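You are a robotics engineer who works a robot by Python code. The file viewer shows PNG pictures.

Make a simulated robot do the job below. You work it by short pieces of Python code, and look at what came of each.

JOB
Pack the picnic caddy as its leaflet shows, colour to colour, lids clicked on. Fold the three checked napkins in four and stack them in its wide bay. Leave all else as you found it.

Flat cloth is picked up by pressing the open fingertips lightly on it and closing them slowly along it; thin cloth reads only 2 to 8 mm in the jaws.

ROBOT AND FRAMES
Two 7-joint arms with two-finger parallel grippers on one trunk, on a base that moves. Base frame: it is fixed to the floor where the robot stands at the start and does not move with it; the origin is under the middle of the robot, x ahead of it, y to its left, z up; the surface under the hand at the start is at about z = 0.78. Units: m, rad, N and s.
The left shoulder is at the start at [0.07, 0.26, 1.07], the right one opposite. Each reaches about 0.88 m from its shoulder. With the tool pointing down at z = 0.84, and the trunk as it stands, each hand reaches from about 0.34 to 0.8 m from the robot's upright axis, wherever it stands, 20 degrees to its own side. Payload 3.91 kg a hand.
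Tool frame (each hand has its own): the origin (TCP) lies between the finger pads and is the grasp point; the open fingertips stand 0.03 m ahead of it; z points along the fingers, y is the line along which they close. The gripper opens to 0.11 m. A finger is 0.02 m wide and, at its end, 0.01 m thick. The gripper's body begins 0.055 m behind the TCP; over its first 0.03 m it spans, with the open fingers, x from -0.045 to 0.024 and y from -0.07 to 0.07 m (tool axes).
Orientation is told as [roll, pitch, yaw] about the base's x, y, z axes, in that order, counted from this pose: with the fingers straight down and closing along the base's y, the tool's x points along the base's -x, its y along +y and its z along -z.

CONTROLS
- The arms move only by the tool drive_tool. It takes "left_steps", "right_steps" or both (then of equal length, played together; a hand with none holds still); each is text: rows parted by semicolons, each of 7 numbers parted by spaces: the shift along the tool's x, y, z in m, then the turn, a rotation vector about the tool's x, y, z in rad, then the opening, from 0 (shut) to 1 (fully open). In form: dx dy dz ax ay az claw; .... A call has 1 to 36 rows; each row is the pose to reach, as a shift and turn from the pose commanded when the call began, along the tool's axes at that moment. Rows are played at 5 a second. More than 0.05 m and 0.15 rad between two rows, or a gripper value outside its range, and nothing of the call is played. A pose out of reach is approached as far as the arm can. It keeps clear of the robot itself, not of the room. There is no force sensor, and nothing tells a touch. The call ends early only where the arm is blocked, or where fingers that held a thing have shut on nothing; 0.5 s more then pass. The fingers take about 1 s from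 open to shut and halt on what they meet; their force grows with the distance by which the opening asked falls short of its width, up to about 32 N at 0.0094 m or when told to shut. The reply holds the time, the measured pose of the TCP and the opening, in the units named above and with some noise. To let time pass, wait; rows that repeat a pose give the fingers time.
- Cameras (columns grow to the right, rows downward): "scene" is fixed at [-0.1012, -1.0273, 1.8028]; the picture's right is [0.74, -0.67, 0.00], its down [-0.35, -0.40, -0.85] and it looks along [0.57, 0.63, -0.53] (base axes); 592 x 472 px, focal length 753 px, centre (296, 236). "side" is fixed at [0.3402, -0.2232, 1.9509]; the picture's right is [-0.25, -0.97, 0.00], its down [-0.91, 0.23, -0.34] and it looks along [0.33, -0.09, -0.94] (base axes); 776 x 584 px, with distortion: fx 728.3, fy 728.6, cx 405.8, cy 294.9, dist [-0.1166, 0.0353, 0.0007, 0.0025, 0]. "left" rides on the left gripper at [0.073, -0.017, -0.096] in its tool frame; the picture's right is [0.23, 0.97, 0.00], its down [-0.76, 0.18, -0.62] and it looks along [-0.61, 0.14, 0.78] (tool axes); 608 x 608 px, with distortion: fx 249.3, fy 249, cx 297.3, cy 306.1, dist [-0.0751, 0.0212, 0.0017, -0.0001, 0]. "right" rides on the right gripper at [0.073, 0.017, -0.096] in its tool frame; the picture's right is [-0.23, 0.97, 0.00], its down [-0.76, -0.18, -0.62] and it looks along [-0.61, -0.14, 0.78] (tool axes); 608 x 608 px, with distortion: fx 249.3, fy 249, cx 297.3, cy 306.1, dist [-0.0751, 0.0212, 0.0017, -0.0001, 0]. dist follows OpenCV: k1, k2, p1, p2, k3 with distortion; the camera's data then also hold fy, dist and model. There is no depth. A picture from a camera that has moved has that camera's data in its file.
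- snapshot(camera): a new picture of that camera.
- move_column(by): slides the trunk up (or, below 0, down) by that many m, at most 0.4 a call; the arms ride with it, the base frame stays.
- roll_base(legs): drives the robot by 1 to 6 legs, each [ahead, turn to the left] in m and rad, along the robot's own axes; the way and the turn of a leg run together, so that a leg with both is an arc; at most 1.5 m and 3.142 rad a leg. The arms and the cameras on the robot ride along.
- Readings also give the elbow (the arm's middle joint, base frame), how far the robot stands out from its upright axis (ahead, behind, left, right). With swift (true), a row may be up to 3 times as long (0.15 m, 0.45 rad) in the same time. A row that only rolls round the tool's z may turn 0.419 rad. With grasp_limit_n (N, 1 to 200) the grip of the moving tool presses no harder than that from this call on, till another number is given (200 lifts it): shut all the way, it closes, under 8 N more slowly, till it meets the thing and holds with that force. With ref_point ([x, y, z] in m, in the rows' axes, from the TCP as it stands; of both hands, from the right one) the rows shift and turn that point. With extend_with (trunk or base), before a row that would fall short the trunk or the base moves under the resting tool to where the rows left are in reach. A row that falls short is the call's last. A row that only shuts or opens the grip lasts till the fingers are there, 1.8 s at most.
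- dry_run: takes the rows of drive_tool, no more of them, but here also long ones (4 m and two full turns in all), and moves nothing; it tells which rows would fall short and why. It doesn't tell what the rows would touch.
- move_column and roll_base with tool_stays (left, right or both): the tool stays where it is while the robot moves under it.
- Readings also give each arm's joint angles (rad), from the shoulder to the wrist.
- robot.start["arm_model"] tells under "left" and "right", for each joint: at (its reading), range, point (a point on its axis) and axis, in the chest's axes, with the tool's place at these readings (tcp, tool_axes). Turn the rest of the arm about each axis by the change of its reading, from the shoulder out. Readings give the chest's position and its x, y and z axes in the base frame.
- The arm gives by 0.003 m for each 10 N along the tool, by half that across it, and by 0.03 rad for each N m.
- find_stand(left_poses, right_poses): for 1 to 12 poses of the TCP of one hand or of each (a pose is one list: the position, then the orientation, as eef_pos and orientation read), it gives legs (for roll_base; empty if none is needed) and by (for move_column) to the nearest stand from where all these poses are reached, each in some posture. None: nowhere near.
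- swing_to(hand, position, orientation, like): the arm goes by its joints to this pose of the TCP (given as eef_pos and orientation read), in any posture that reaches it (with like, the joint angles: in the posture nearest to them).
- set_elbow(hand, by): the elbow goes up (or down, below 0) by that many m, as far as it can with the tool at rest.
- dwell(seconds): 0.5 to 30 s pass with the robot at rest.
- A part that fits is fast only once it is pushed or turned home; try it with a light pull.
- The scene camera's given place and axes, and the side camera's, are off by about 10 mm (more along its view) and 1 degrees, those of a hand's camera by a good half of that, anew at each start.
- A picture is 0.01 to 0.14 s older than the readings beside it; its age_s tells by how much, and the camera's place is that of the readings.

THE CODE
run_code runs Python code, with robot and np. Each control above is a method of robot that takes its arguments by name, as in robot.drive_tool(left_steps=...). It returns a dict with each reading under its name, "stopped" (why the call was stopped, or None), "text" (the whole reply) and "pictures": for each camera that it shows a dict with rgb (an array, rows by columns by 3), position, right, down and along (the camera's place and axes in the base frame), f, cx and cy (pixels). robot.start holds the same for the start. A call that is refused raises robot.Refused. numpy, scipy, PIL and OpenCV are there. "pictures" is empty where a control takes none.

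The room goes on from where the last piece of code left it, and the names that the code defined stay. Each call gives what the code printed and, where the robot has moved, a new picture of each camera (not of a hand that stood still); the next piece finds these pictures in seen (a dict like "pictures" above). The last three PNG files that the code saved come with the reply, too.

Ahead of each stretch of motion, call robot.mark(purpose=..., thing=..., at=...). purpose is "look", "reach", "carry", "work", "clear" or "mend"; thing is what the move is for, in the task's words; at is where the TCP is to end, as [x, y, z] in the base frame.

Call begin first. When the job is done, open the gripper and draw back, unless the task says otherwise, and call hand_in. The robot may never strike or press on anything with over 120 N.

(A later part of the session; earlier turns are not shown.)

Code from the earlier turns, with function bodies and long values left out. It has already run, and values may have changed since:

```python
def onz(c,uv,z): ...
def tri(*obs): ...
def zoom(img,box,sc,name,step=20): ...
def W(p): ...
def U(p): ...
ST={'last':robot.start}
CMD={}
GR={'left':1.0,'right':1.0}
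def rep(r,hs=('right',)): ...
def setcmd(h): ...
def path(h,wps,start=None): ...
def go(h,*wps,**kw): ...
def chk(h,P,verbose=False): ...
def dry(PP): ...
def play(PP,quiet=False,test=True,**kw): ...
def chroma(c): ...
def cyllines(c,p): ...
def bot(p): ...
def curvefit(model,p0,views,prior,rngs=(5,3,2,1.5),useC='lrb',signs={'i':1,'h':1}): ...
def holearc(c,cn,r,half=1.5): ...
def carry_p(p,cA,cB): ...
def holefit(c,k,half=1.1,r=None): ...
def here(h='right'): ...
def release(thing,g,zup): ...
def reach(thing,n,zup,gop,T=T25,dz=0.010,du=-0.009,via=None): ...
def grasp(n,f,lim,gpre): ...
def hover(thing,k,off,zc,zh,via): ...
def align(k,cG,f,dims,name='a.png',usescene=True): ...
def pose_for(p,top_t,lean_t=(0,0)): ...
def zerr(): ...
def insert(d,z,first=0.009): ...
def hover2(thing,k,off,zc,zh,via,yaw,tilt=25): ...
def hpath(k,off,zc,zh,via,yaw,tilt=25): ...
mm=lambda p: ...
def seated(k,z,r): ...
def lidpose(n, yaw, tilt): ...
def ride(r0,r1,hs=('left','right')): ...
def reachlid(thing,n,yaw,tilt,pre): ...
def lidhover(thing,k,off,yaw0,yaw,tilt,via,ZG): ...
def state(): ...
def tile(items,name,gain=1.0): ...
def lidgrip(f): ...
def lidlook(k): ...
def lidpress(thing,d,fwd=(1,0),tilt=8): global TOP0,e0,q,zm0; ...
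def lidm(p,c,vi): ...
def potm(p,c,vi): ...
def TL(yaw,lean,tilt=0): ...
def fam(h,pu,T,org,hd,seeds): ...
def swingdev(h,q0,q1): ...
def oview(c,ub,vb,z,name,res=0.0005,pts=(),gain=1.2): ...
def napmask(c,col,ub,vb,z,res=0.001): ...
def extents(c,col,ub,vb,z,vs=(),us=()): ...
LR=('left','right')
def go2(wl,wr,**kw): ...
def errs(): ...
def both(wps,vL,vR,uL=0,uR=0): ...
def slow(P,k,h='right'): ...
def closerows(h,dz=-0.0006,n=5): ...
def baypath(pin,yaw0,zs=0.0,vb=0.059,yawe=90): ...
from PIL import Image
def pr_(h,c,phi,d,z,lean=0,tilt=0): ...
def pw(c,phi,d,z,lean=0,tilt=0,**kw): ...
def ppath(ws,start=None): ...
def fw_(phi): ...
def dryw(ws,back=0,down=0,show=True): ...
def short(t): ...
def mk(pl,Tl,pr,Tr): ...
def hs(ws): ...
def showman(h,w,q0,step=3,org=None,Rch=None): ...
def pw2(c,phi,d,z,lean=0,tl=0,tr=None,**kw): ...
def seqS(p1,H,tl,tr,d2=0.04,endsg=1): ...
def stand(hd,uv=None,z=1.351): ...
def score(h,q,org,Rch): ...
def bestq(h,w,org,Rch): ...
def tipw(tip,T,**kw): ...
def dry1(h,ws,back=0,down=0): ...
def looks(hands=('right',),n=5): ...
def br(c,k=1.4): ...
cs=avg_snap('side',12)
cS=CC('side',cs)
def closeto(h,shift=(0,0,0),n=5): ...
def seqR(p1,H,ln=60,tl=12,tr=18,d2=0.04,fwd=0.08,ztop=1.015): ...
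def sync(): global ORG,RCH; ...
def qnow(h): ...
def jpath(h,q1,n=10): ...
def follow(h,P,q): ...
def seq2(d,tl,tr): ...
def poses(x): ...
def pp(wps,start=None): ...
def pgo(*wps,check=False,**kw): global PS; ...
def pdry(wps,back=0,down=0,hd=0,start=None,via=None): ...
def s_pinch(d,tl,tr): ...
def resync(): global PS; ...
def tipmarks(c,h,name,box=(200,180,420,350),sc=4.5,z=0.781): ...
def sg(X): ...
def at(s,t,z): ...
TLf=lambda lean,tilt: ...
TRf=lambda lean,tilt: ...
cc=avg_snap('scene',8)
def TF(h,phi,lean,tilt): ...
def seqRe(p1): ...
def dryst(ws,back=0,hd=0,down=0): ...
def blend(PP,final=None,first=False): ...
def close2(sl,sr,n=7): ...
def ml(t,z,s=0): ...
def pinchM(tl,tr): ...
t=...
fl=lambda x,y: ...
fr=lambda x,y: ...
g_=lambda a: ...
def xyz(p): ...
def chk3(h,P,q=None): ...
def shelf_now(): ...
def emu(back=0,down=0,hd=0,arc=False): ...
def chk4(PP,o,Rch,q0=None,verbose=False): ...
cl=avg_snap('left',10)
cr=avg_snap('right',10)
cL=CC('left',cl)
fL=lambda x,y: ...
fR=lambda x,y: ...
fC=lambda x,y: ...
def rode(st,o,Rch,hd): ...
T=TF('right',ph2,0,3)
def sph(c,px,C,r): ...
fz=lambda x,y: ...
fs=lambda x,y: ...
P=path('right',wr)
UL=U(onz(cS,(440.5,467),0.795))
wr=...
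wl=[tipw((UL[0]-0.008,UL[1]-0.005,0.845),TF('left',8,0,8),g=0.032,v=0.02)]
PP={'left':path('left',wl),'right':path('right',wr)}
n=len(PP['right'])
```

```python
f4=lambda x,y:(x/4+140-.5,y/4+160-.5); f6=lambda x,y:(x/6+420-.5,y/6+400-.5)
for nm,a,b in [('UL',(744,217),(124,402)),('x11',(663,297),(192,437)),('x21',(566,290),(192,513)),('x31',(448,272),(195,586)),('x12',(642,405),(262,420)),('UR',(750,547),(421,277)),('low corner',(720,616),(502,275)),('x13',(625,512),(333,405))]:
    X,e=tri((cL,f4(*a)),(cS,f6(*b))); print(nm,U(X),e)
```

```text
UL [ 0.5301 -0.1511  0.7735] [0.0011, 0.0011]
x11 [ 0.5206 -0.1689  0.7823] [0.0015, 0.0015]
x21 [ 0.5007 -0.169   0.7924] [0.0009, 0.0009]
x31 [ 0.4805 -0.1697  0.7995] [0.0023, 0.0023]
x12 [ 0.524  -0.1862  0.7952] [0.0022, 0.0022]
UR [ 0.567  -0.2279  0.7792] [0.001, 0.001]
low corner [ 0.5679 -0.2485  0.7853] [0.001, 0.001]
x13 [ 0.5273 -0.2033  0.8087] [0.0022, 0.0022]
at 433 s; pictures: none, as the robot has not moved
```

```python
UL=U(onz(cL,f4(744,217),0.7815)); print(UL, U(onz(cL,f4(705,350),0.79)))
f8=fw_(8); nn=np.array([-f8[1],f8[0],0])
T=TF('left',8,0,3); t=UL-0.0115*nn-0.009*f8
robot.mark(purpose='reach',thing='yellow checked napkin',at=list(map(float,W(np.r_[t[:2],0.81]))))
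r=go('left',tipw(np.r_[t[:2],0.805],T,r=0.01,v=0.015,g=0.033),tipw(np.r_[t[:2],0.7800],T,v=0.008))
looks(['left'],1); zoom(cl['rgb'],(140,160,440,380),4,'l.png',20)
```

```text
[ 0.5272 -0.148   0.7815] [ 0.5297 -0.1727  0.79  ]
Traceback (most recent call last):
  File "code197", line 3, in <module>
    T=TF('left',8,0,3); t=UL-0.0115*nn-0.009*f8
                          ~~~~~~~~~~~~^~~~~~~~~
ValueError: operands could not be broadcast together with shapes (3,) (2,)
at 433 s; pictures: none, as the robot has not moved
```

```python
f8=fw_(6); nn=np.array([-f8[1],f8[0]])
T=TF('left',6,0,3); t=UL[:2]-0.0115*nn-0.009*f8
robot.mark(purpose='reach',thing='yellow checked napkin',at=list(map(float,W(np.r_[t,0.81]))))
r=go('left',tipw(np.r_[t,0.805],T,r=0.01,v=0.015,g=0.033),tipw(np.r_[t,0.7800],T,v=0.008))
looks(['left'],1); zoom(cl['rgb'],(140,160,440,380),4,'l.png',20)
```

```text
dry(7): every row is in reach
t 434.4 stopped None chest [ 0.055  -0.0693  1.1606] base [0.0316, -0.0846, -0.701]
  left uvz [ 0.5196 -0.1588  0.8116] yaw/tilt/roll [-83.91   3.38   0.11] gap 0.0332 q [1.634, 0.223, -1.99, 1.857, -1.114, -0.082, 2.091] elb [0.5863 0.0593 1.172 ] ('err', array([0.0003, 0.    , 0.0016]))
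["left joints allow a turn about the tool's z of: [5.236, -0.873]"]
at 435 s; pictures: scene, left, side, l.png
```

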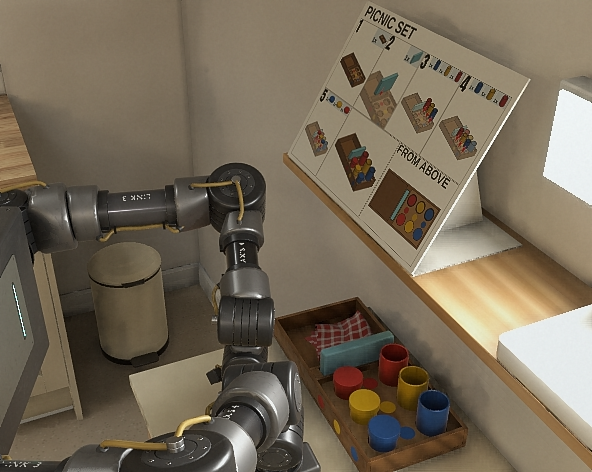

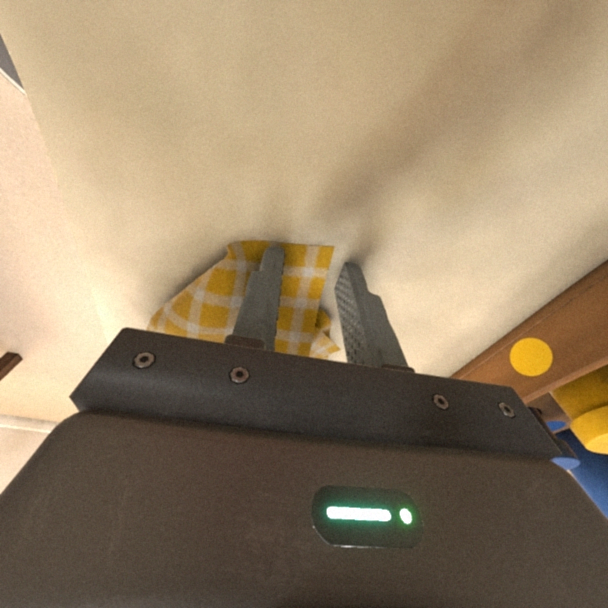

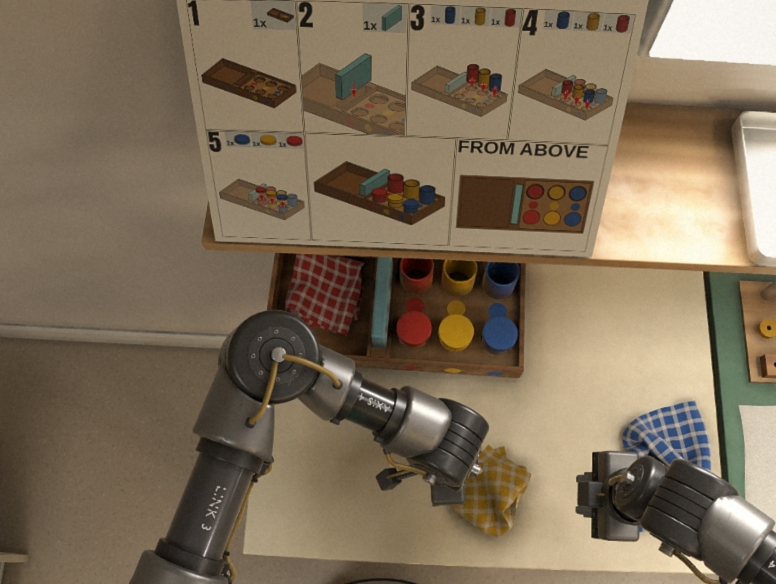

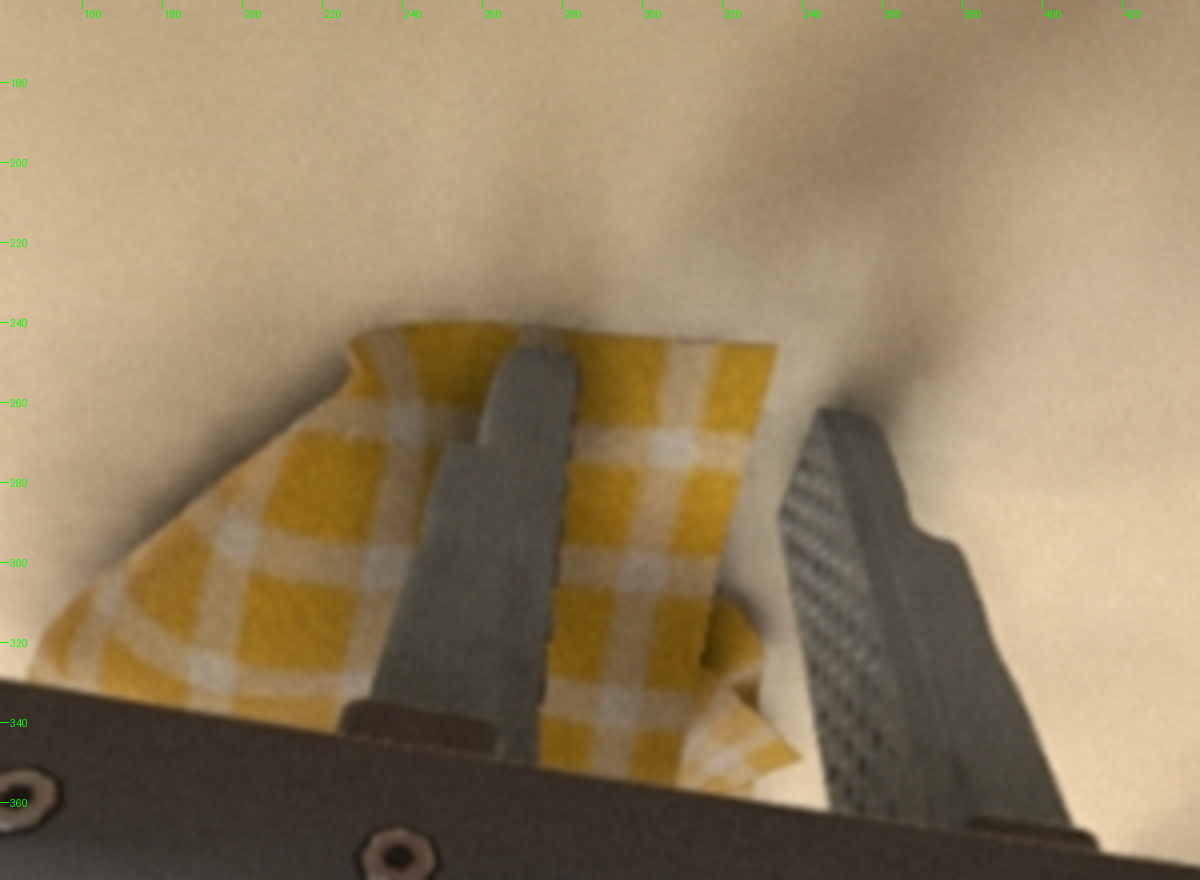

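```python
robot.mark(purpose='mend',thing='yellow checked napkin',at=list(map(float,CMD['left'][0])))
r=play({'left':closeto('left',np.r_[-0.008*f8,-0.0002],5)},test=False)
looks(['left'],1); zoom(cl['rgb'],(140,160,440,380),4,'l.png',20)
```

```text
t 436.0 stopped None chest [ 0.055  -0.0694  1.1604] base [0.0316, -0.0847, -0.701]
  left uvz [ 0.512  -0.1597  0.8115] yaw/tilt/roll [-83.85   3.21  -0.11] gap 0.0017 q [1.632, 0.216, -1.984, 1.873, -1.121, -0.087, 2.114] elb [0.585  0.0568 1.171 ] ('err', array([ 0.0007, -0.0001,  0.0017]))
["left joints allow a turn about the tool's z of: [5.236, -0.873]"]
at 436 s; pictures: scene, left, side, l.png
```

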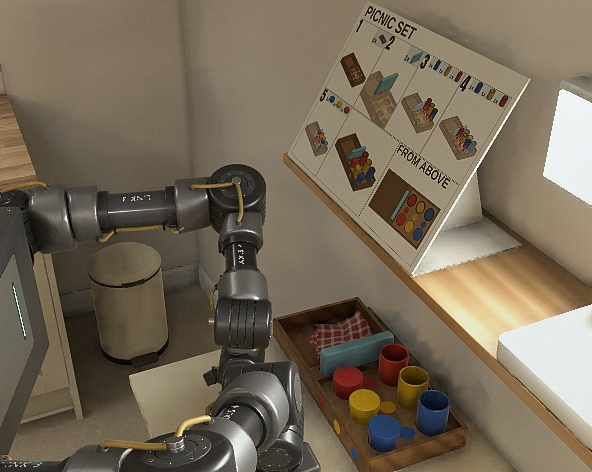

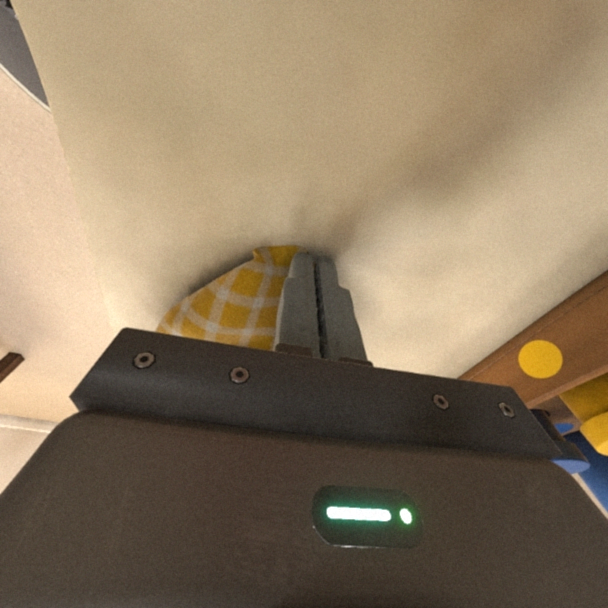

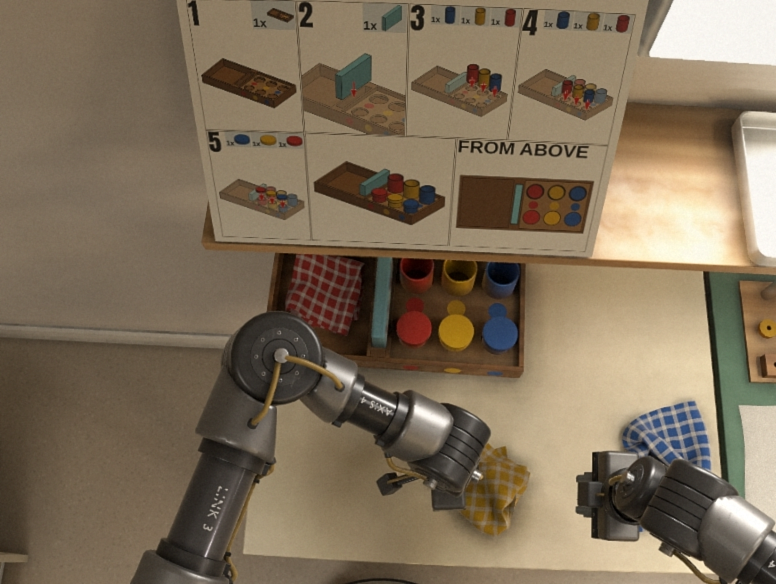

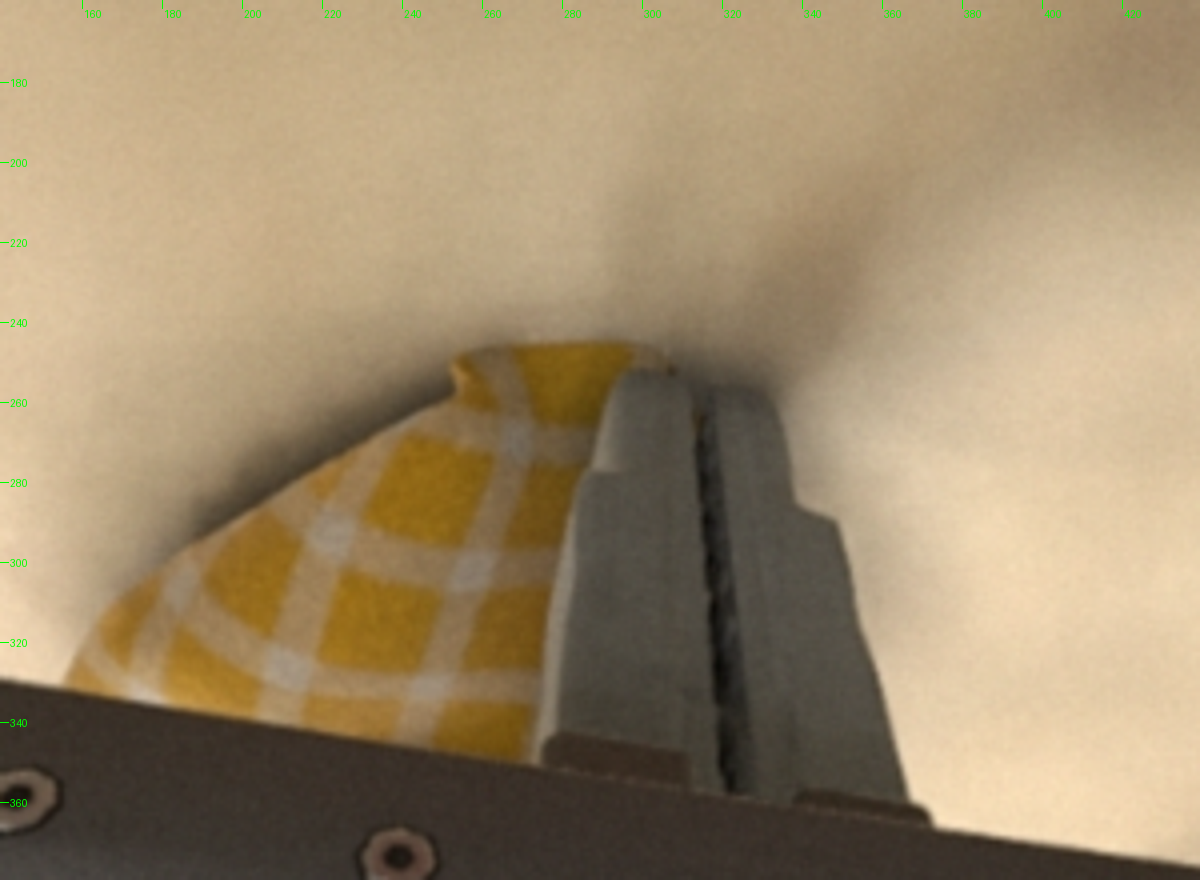

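```python
wl=[tipw((0.515,-0.145,0.86),TF('left',6,5,8),r=0.03,v=0.02),tipw((0.525,-0.065,0.945),TF('left',6,15,18),v=0.02)]
P=path('left',wl); chk('left',P)
robot.mark(purpose='mend',thing='yellow checked napkin',at=list(map(float,P[-1][0])))
r=play({'left':P})
looks(['left','right'],3)
zoom(cs['rgb'],(380,400,570,560),5.5,'s.png',10)
zoom(cl['rgb'],(140,120,440,380),4,'l.png',20)
zoom(cr['rgb'],(180,200,440,380),4,'r.png',20)
```

```text
rows 11 bad [] margin 0.02 shelf 0.058 elbow z 1.19
dry(11): every row is in reach
t 438.7 stopped None chest [ 0.0552 -0.0695  1.1625] base [0.0316, -0.0846, -0.701]
  left uvz [ 0.5169 -0.0564  0.9726] yaw/tilt/roll [-88.78  17.3   15.81] gap 0.0017 q [2.023, 0.565, -1.915, 2.512, -1.183, -0.253, 2.347] elb [0.5674 0.1984 1.3   ] ('err', array([0.0002, 0.0002, 0.    ]))
["left joints allow a turn about the tool's z of: [5.236, -0.698]"]
at 439 s; pictures: scene, left, side, s.png, l.png, r.png
```

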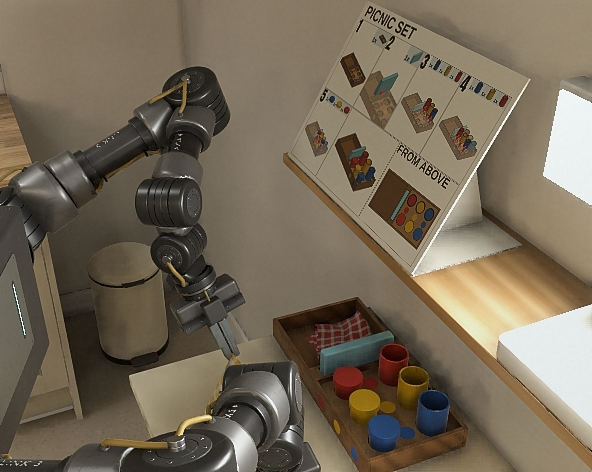

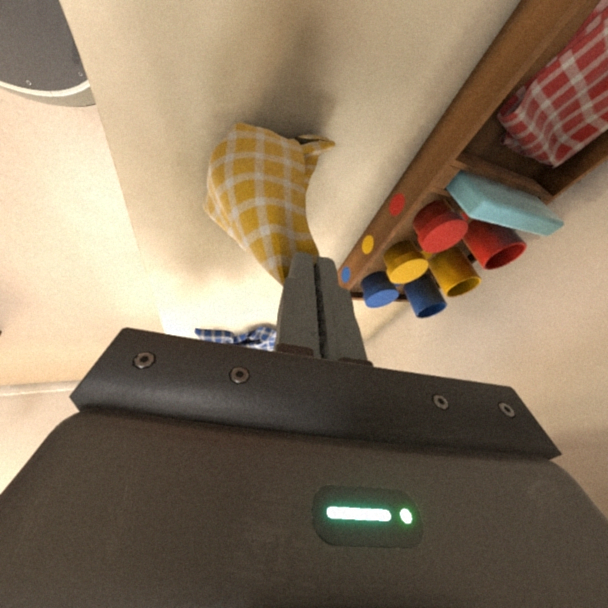

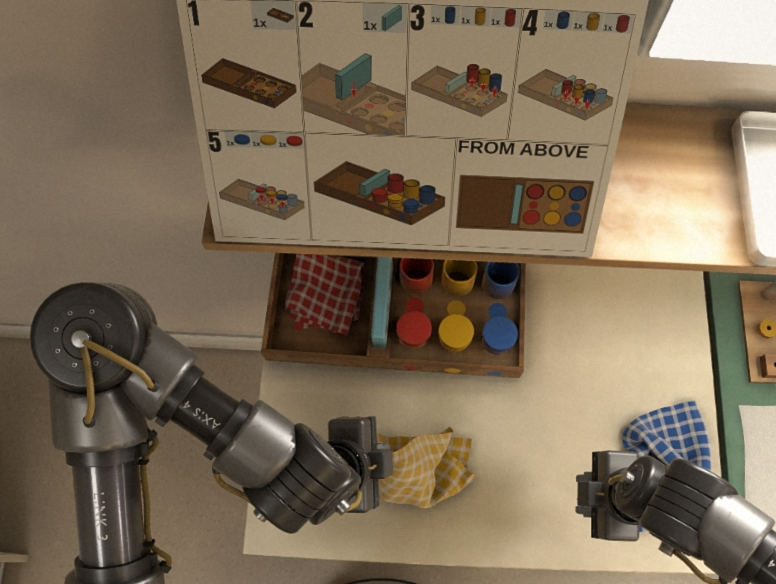

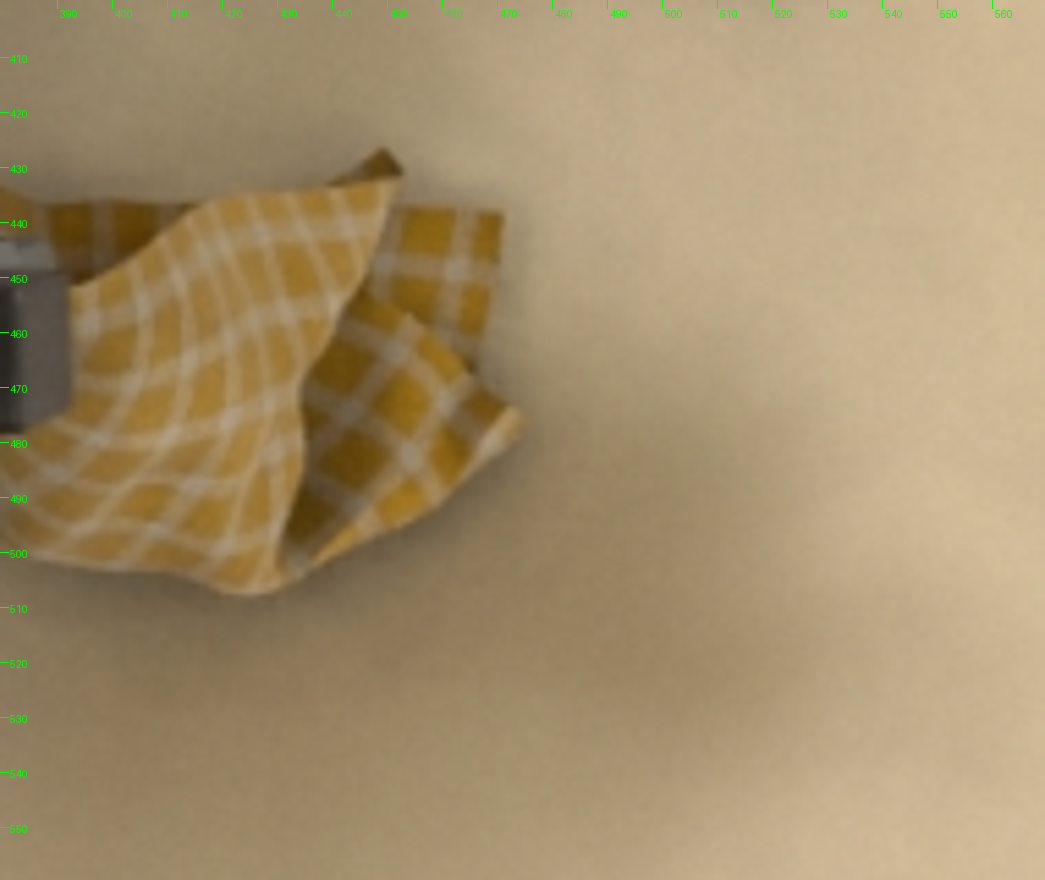

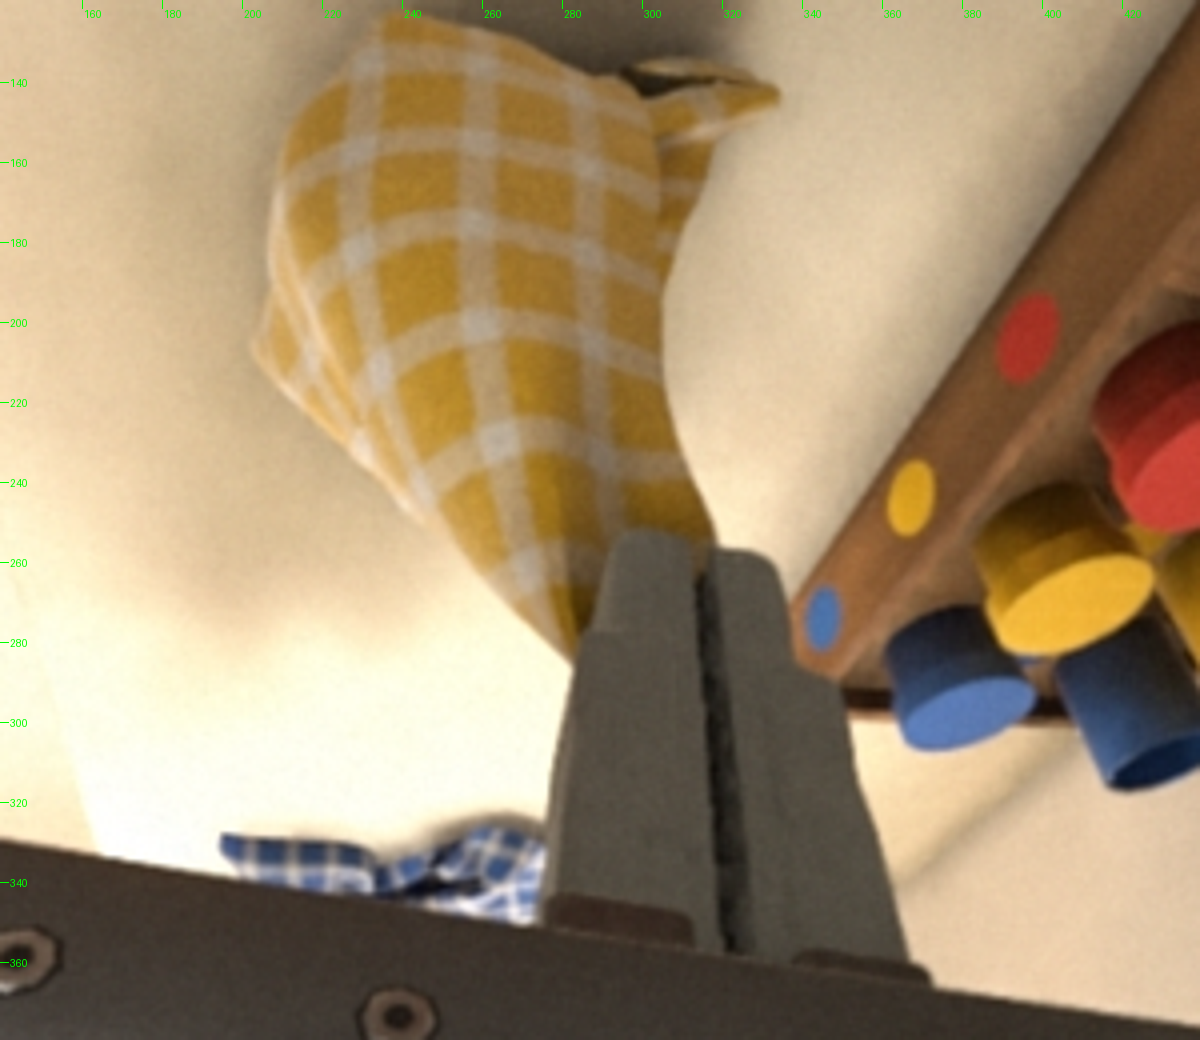

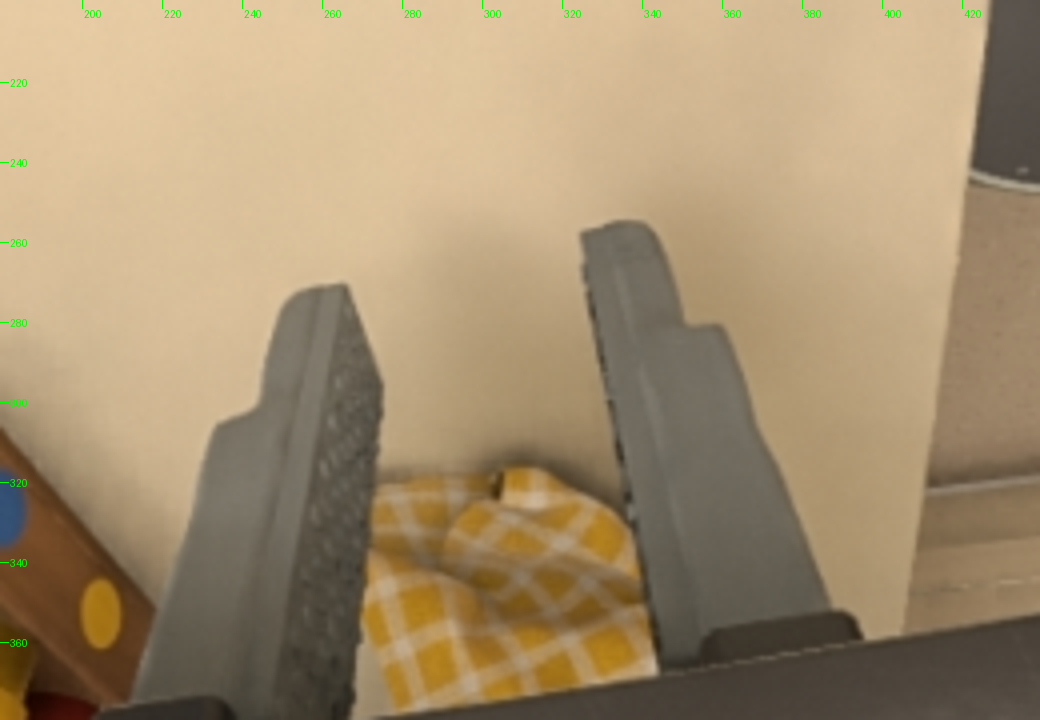

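```python
robot.mark(purpose='mend',thing='yellow checked napkin',at=list(map(float,CMD['left'][0]+[0,0,0.14])))
r=robot.move_column(by=0.14,tool_stays='right'); ST['last']=r; rep(r,LR); sync()
for h in LR: setcmd(h)
GR['left']=0.0; GR['right']=0.032/0.11
looks(['left','right'],3)
zoom(cs['rgb'],(330,400,520,560),5.5,'s.png',10)
zoom(cl['rgb'],(140,120,440,380),4,'l.png',20)
zoom(g_(cc['rgb']),(150,260,330,460),5,'c.png',20)
```

```text
t 442.1 stopped None chest [ 0.0556 -0.0692  1.3008] base [0.0316, -0.0846, -0.701]
  left uvz [ 0.5177 -0.0564  1.1117] yaw/tilt/roll [-88.78  17.3   15.7 ] gap 0.0017 q [2.026, 0.567, -1.915, 2.508, -1.18, -0.248, 2.344] elb [0.5661 0.1991 1.439 ] ('err', array([0.0011, 0.0002, 0.1391]))
  right uvz [ 0.4883 -0.3553  0.9089] yaw/tilt/roll [90.84  9.8  -4.93] gap 0.0323 q [1.587, 0.302, -2.11, 1.682, -0.848, -0.016, 0.976] elb [ 0.3354 -0.5544  1.291 ] ('err', array([ 0.0009, -0.0001, -0.0005]))
at 448 s; pictures: scene, left, side, s.png, l.png, c.png
```

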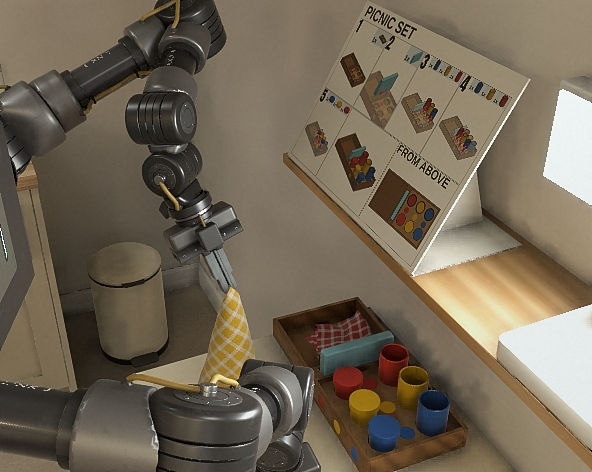

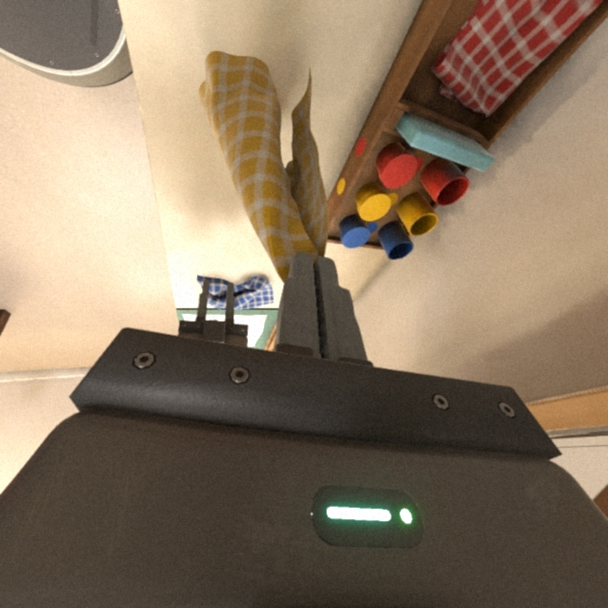

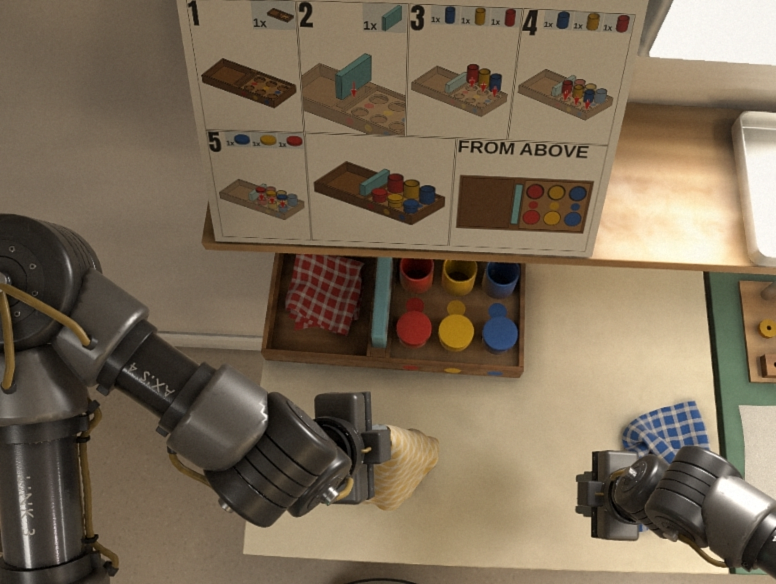

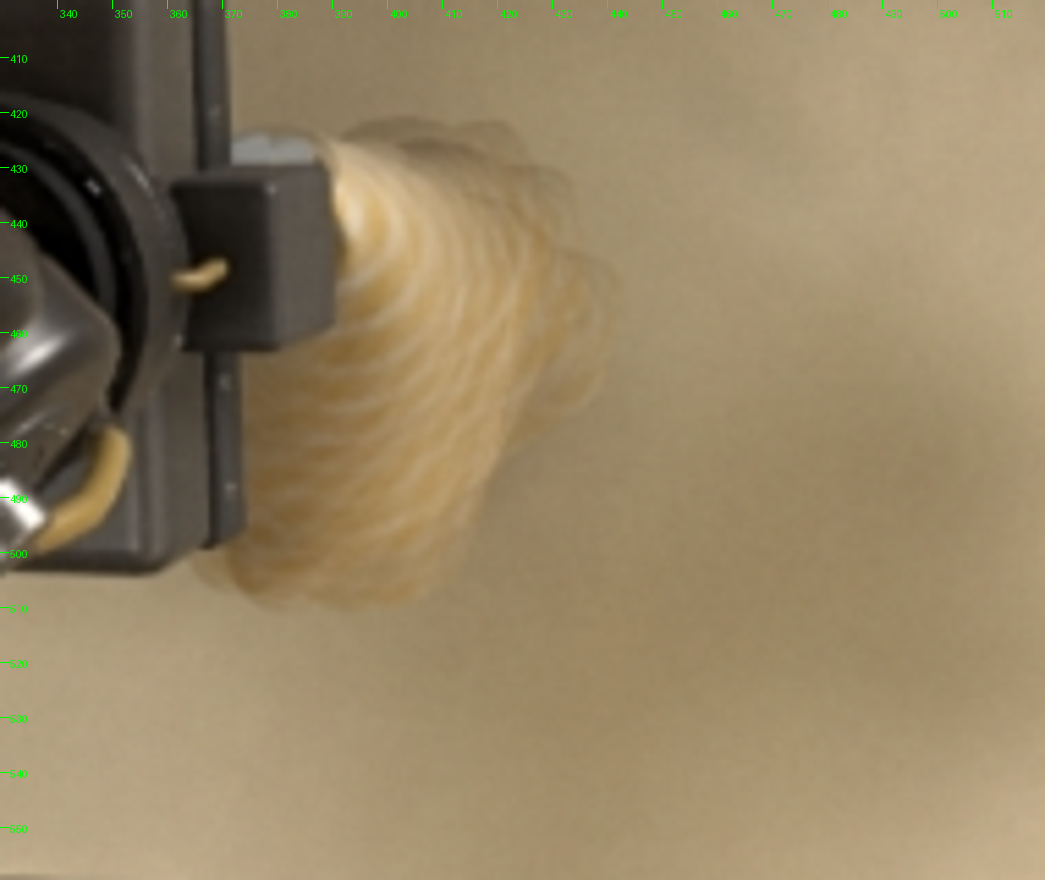

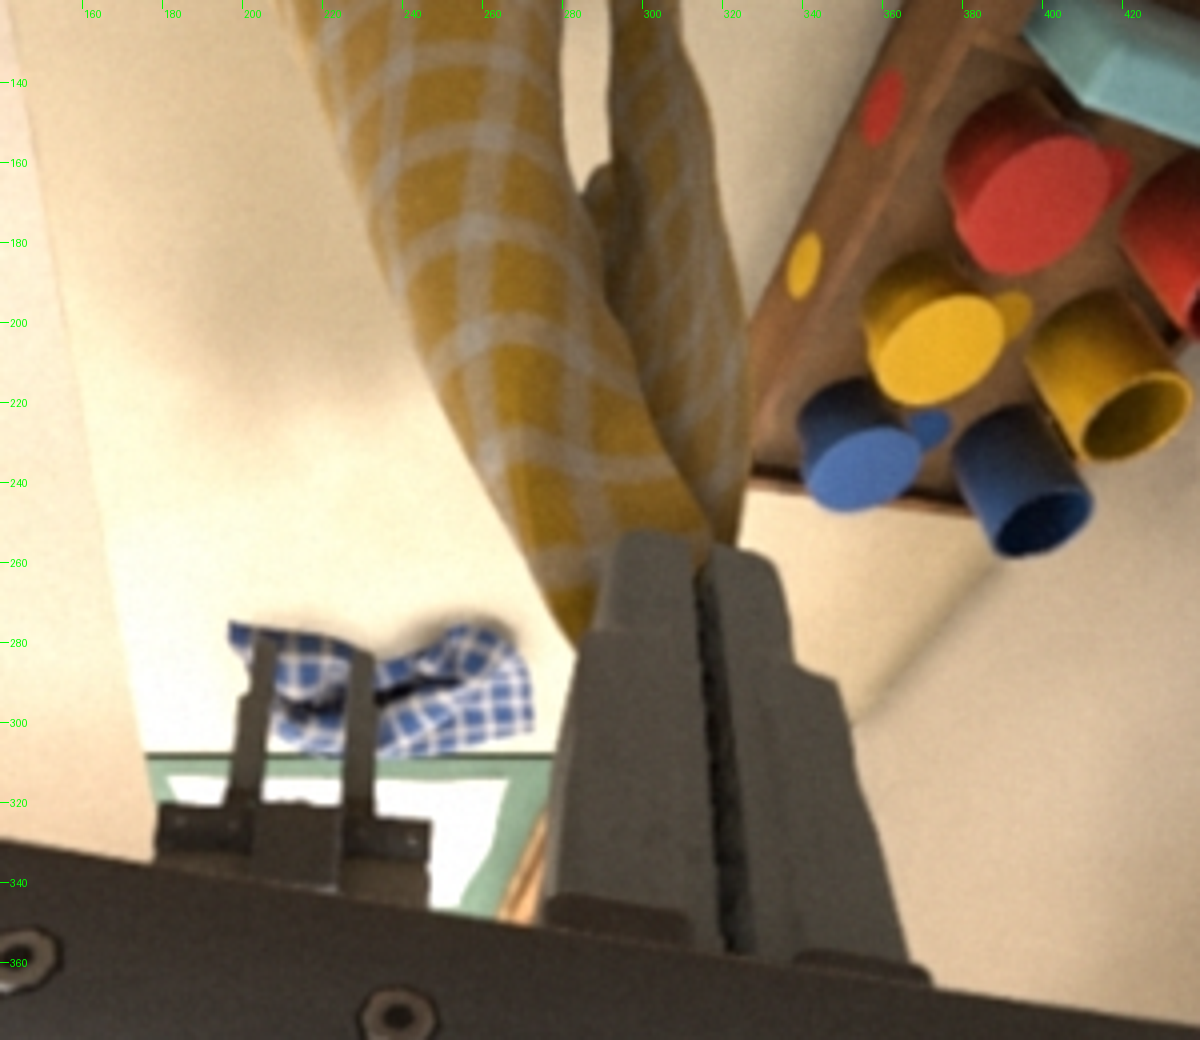

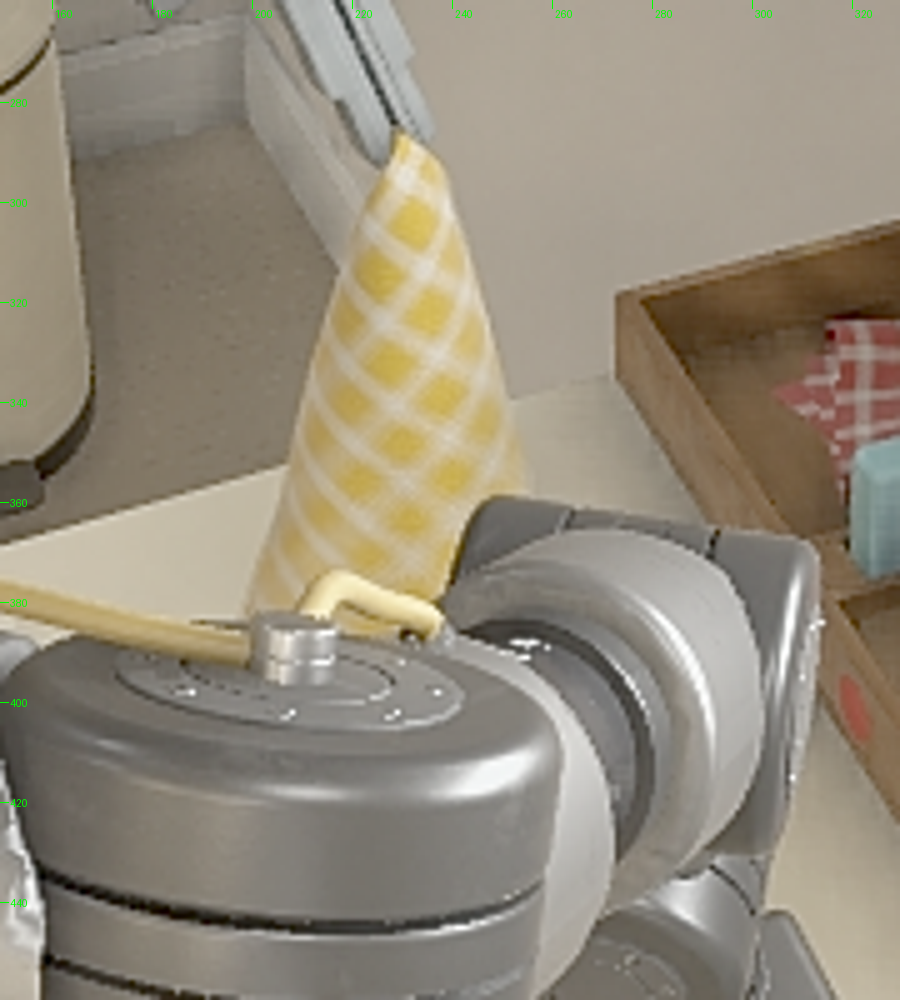

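```python
wl=[tipw((0.525,-0.10,1.095),TF('left',-70,5,5),r=0.03,v=0.03),tipw((0.52,-0.135,1.095),TF('left',-148,0,0),v=0.03)]
P=path('left',wl); chk('left',P)
wr=[tipw((0.53,-0.30,0.895),TF('right',20,0,48),g=0.04)]
Pr=path('right',wr); chk('right',Pr)
n=len(P); Pr=[(CMD['right'][0],CMD['right'][1],GR['right'])]*(n-len(Pr))+Pr
dry({'left':P,'right':Pr})
```

```text
rows 25 bad [] margin 0.04 shelf 0.082 elbow z 1.45
rows 8 bad [] margin 0.46 shelf 0.099 elbow z 1.23
dry(25): every row is in reach
at 448 s; pictures: scene, side
```

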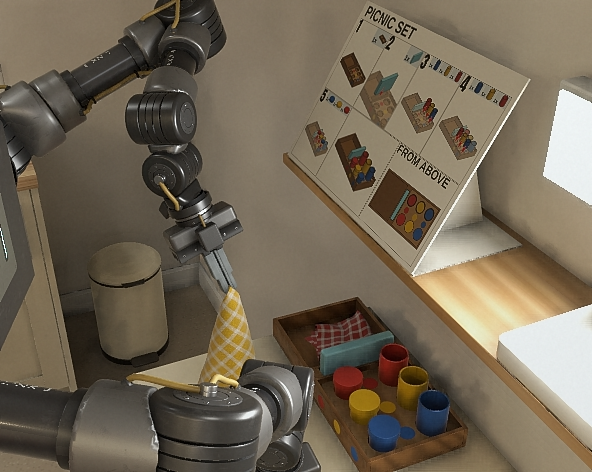

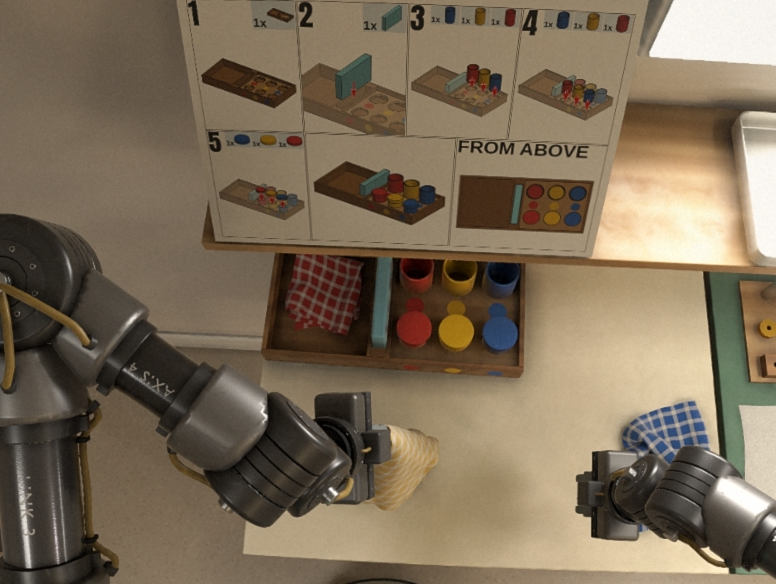

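```python
robot.mark(purpose='mend',thing='yellow checked napkin',at=list(map(float,Pr[-1][0])))
r=play({'left':P,'right':Pr})
looks(['left','right'],2)
zoom(cs['rgb'],(380,400,570,560),5.5,'s.png',10)
zoom(cl['rgb'],(100,60,500,380),3,'l.png',20)
zoom(cr['rgb'],(100,100,500,400),3,'r.png',20)
```

```text
dry(25): every row is in reach
t 453.8 stopped None chest [ 0.0553 -0.0696  1.3016] base [0.0316, -0.0846, -0.701]
  left uvz [ 0.5193 -0.1349  1.1266] yaw/tilt/roll [122.13  -0.     0.  ] gap 0.0015 q [2.054, 0.276, -1.93, 2.012, -1.175, 0.328, -0.483] elb [0.5553 0.0922 1.465 ] ('err', array([-0.0007,  0.0001,  0.0016]))
  right uvz [ 0.5368 -0.3212  0.9158] yaw/tilt/roll [109.92  48.13   0.11] gap 0.0393 q [1.438, 0.133, -2.173, 0.939, -0.689, 1.047, 0.382] elb [ 0.3607 -0.4975  1.234 ] ('err', array([-0.0008, -0.0003,  0.0007]))
["left joints allow a turn about the tool's z of: [2.618, -3.491]", "right joints allow a turn about the tool's z of: [3.316, -3.84]"]
at 456 s; pictures: scene, right, left, side, s.png, l.png, r.png
```

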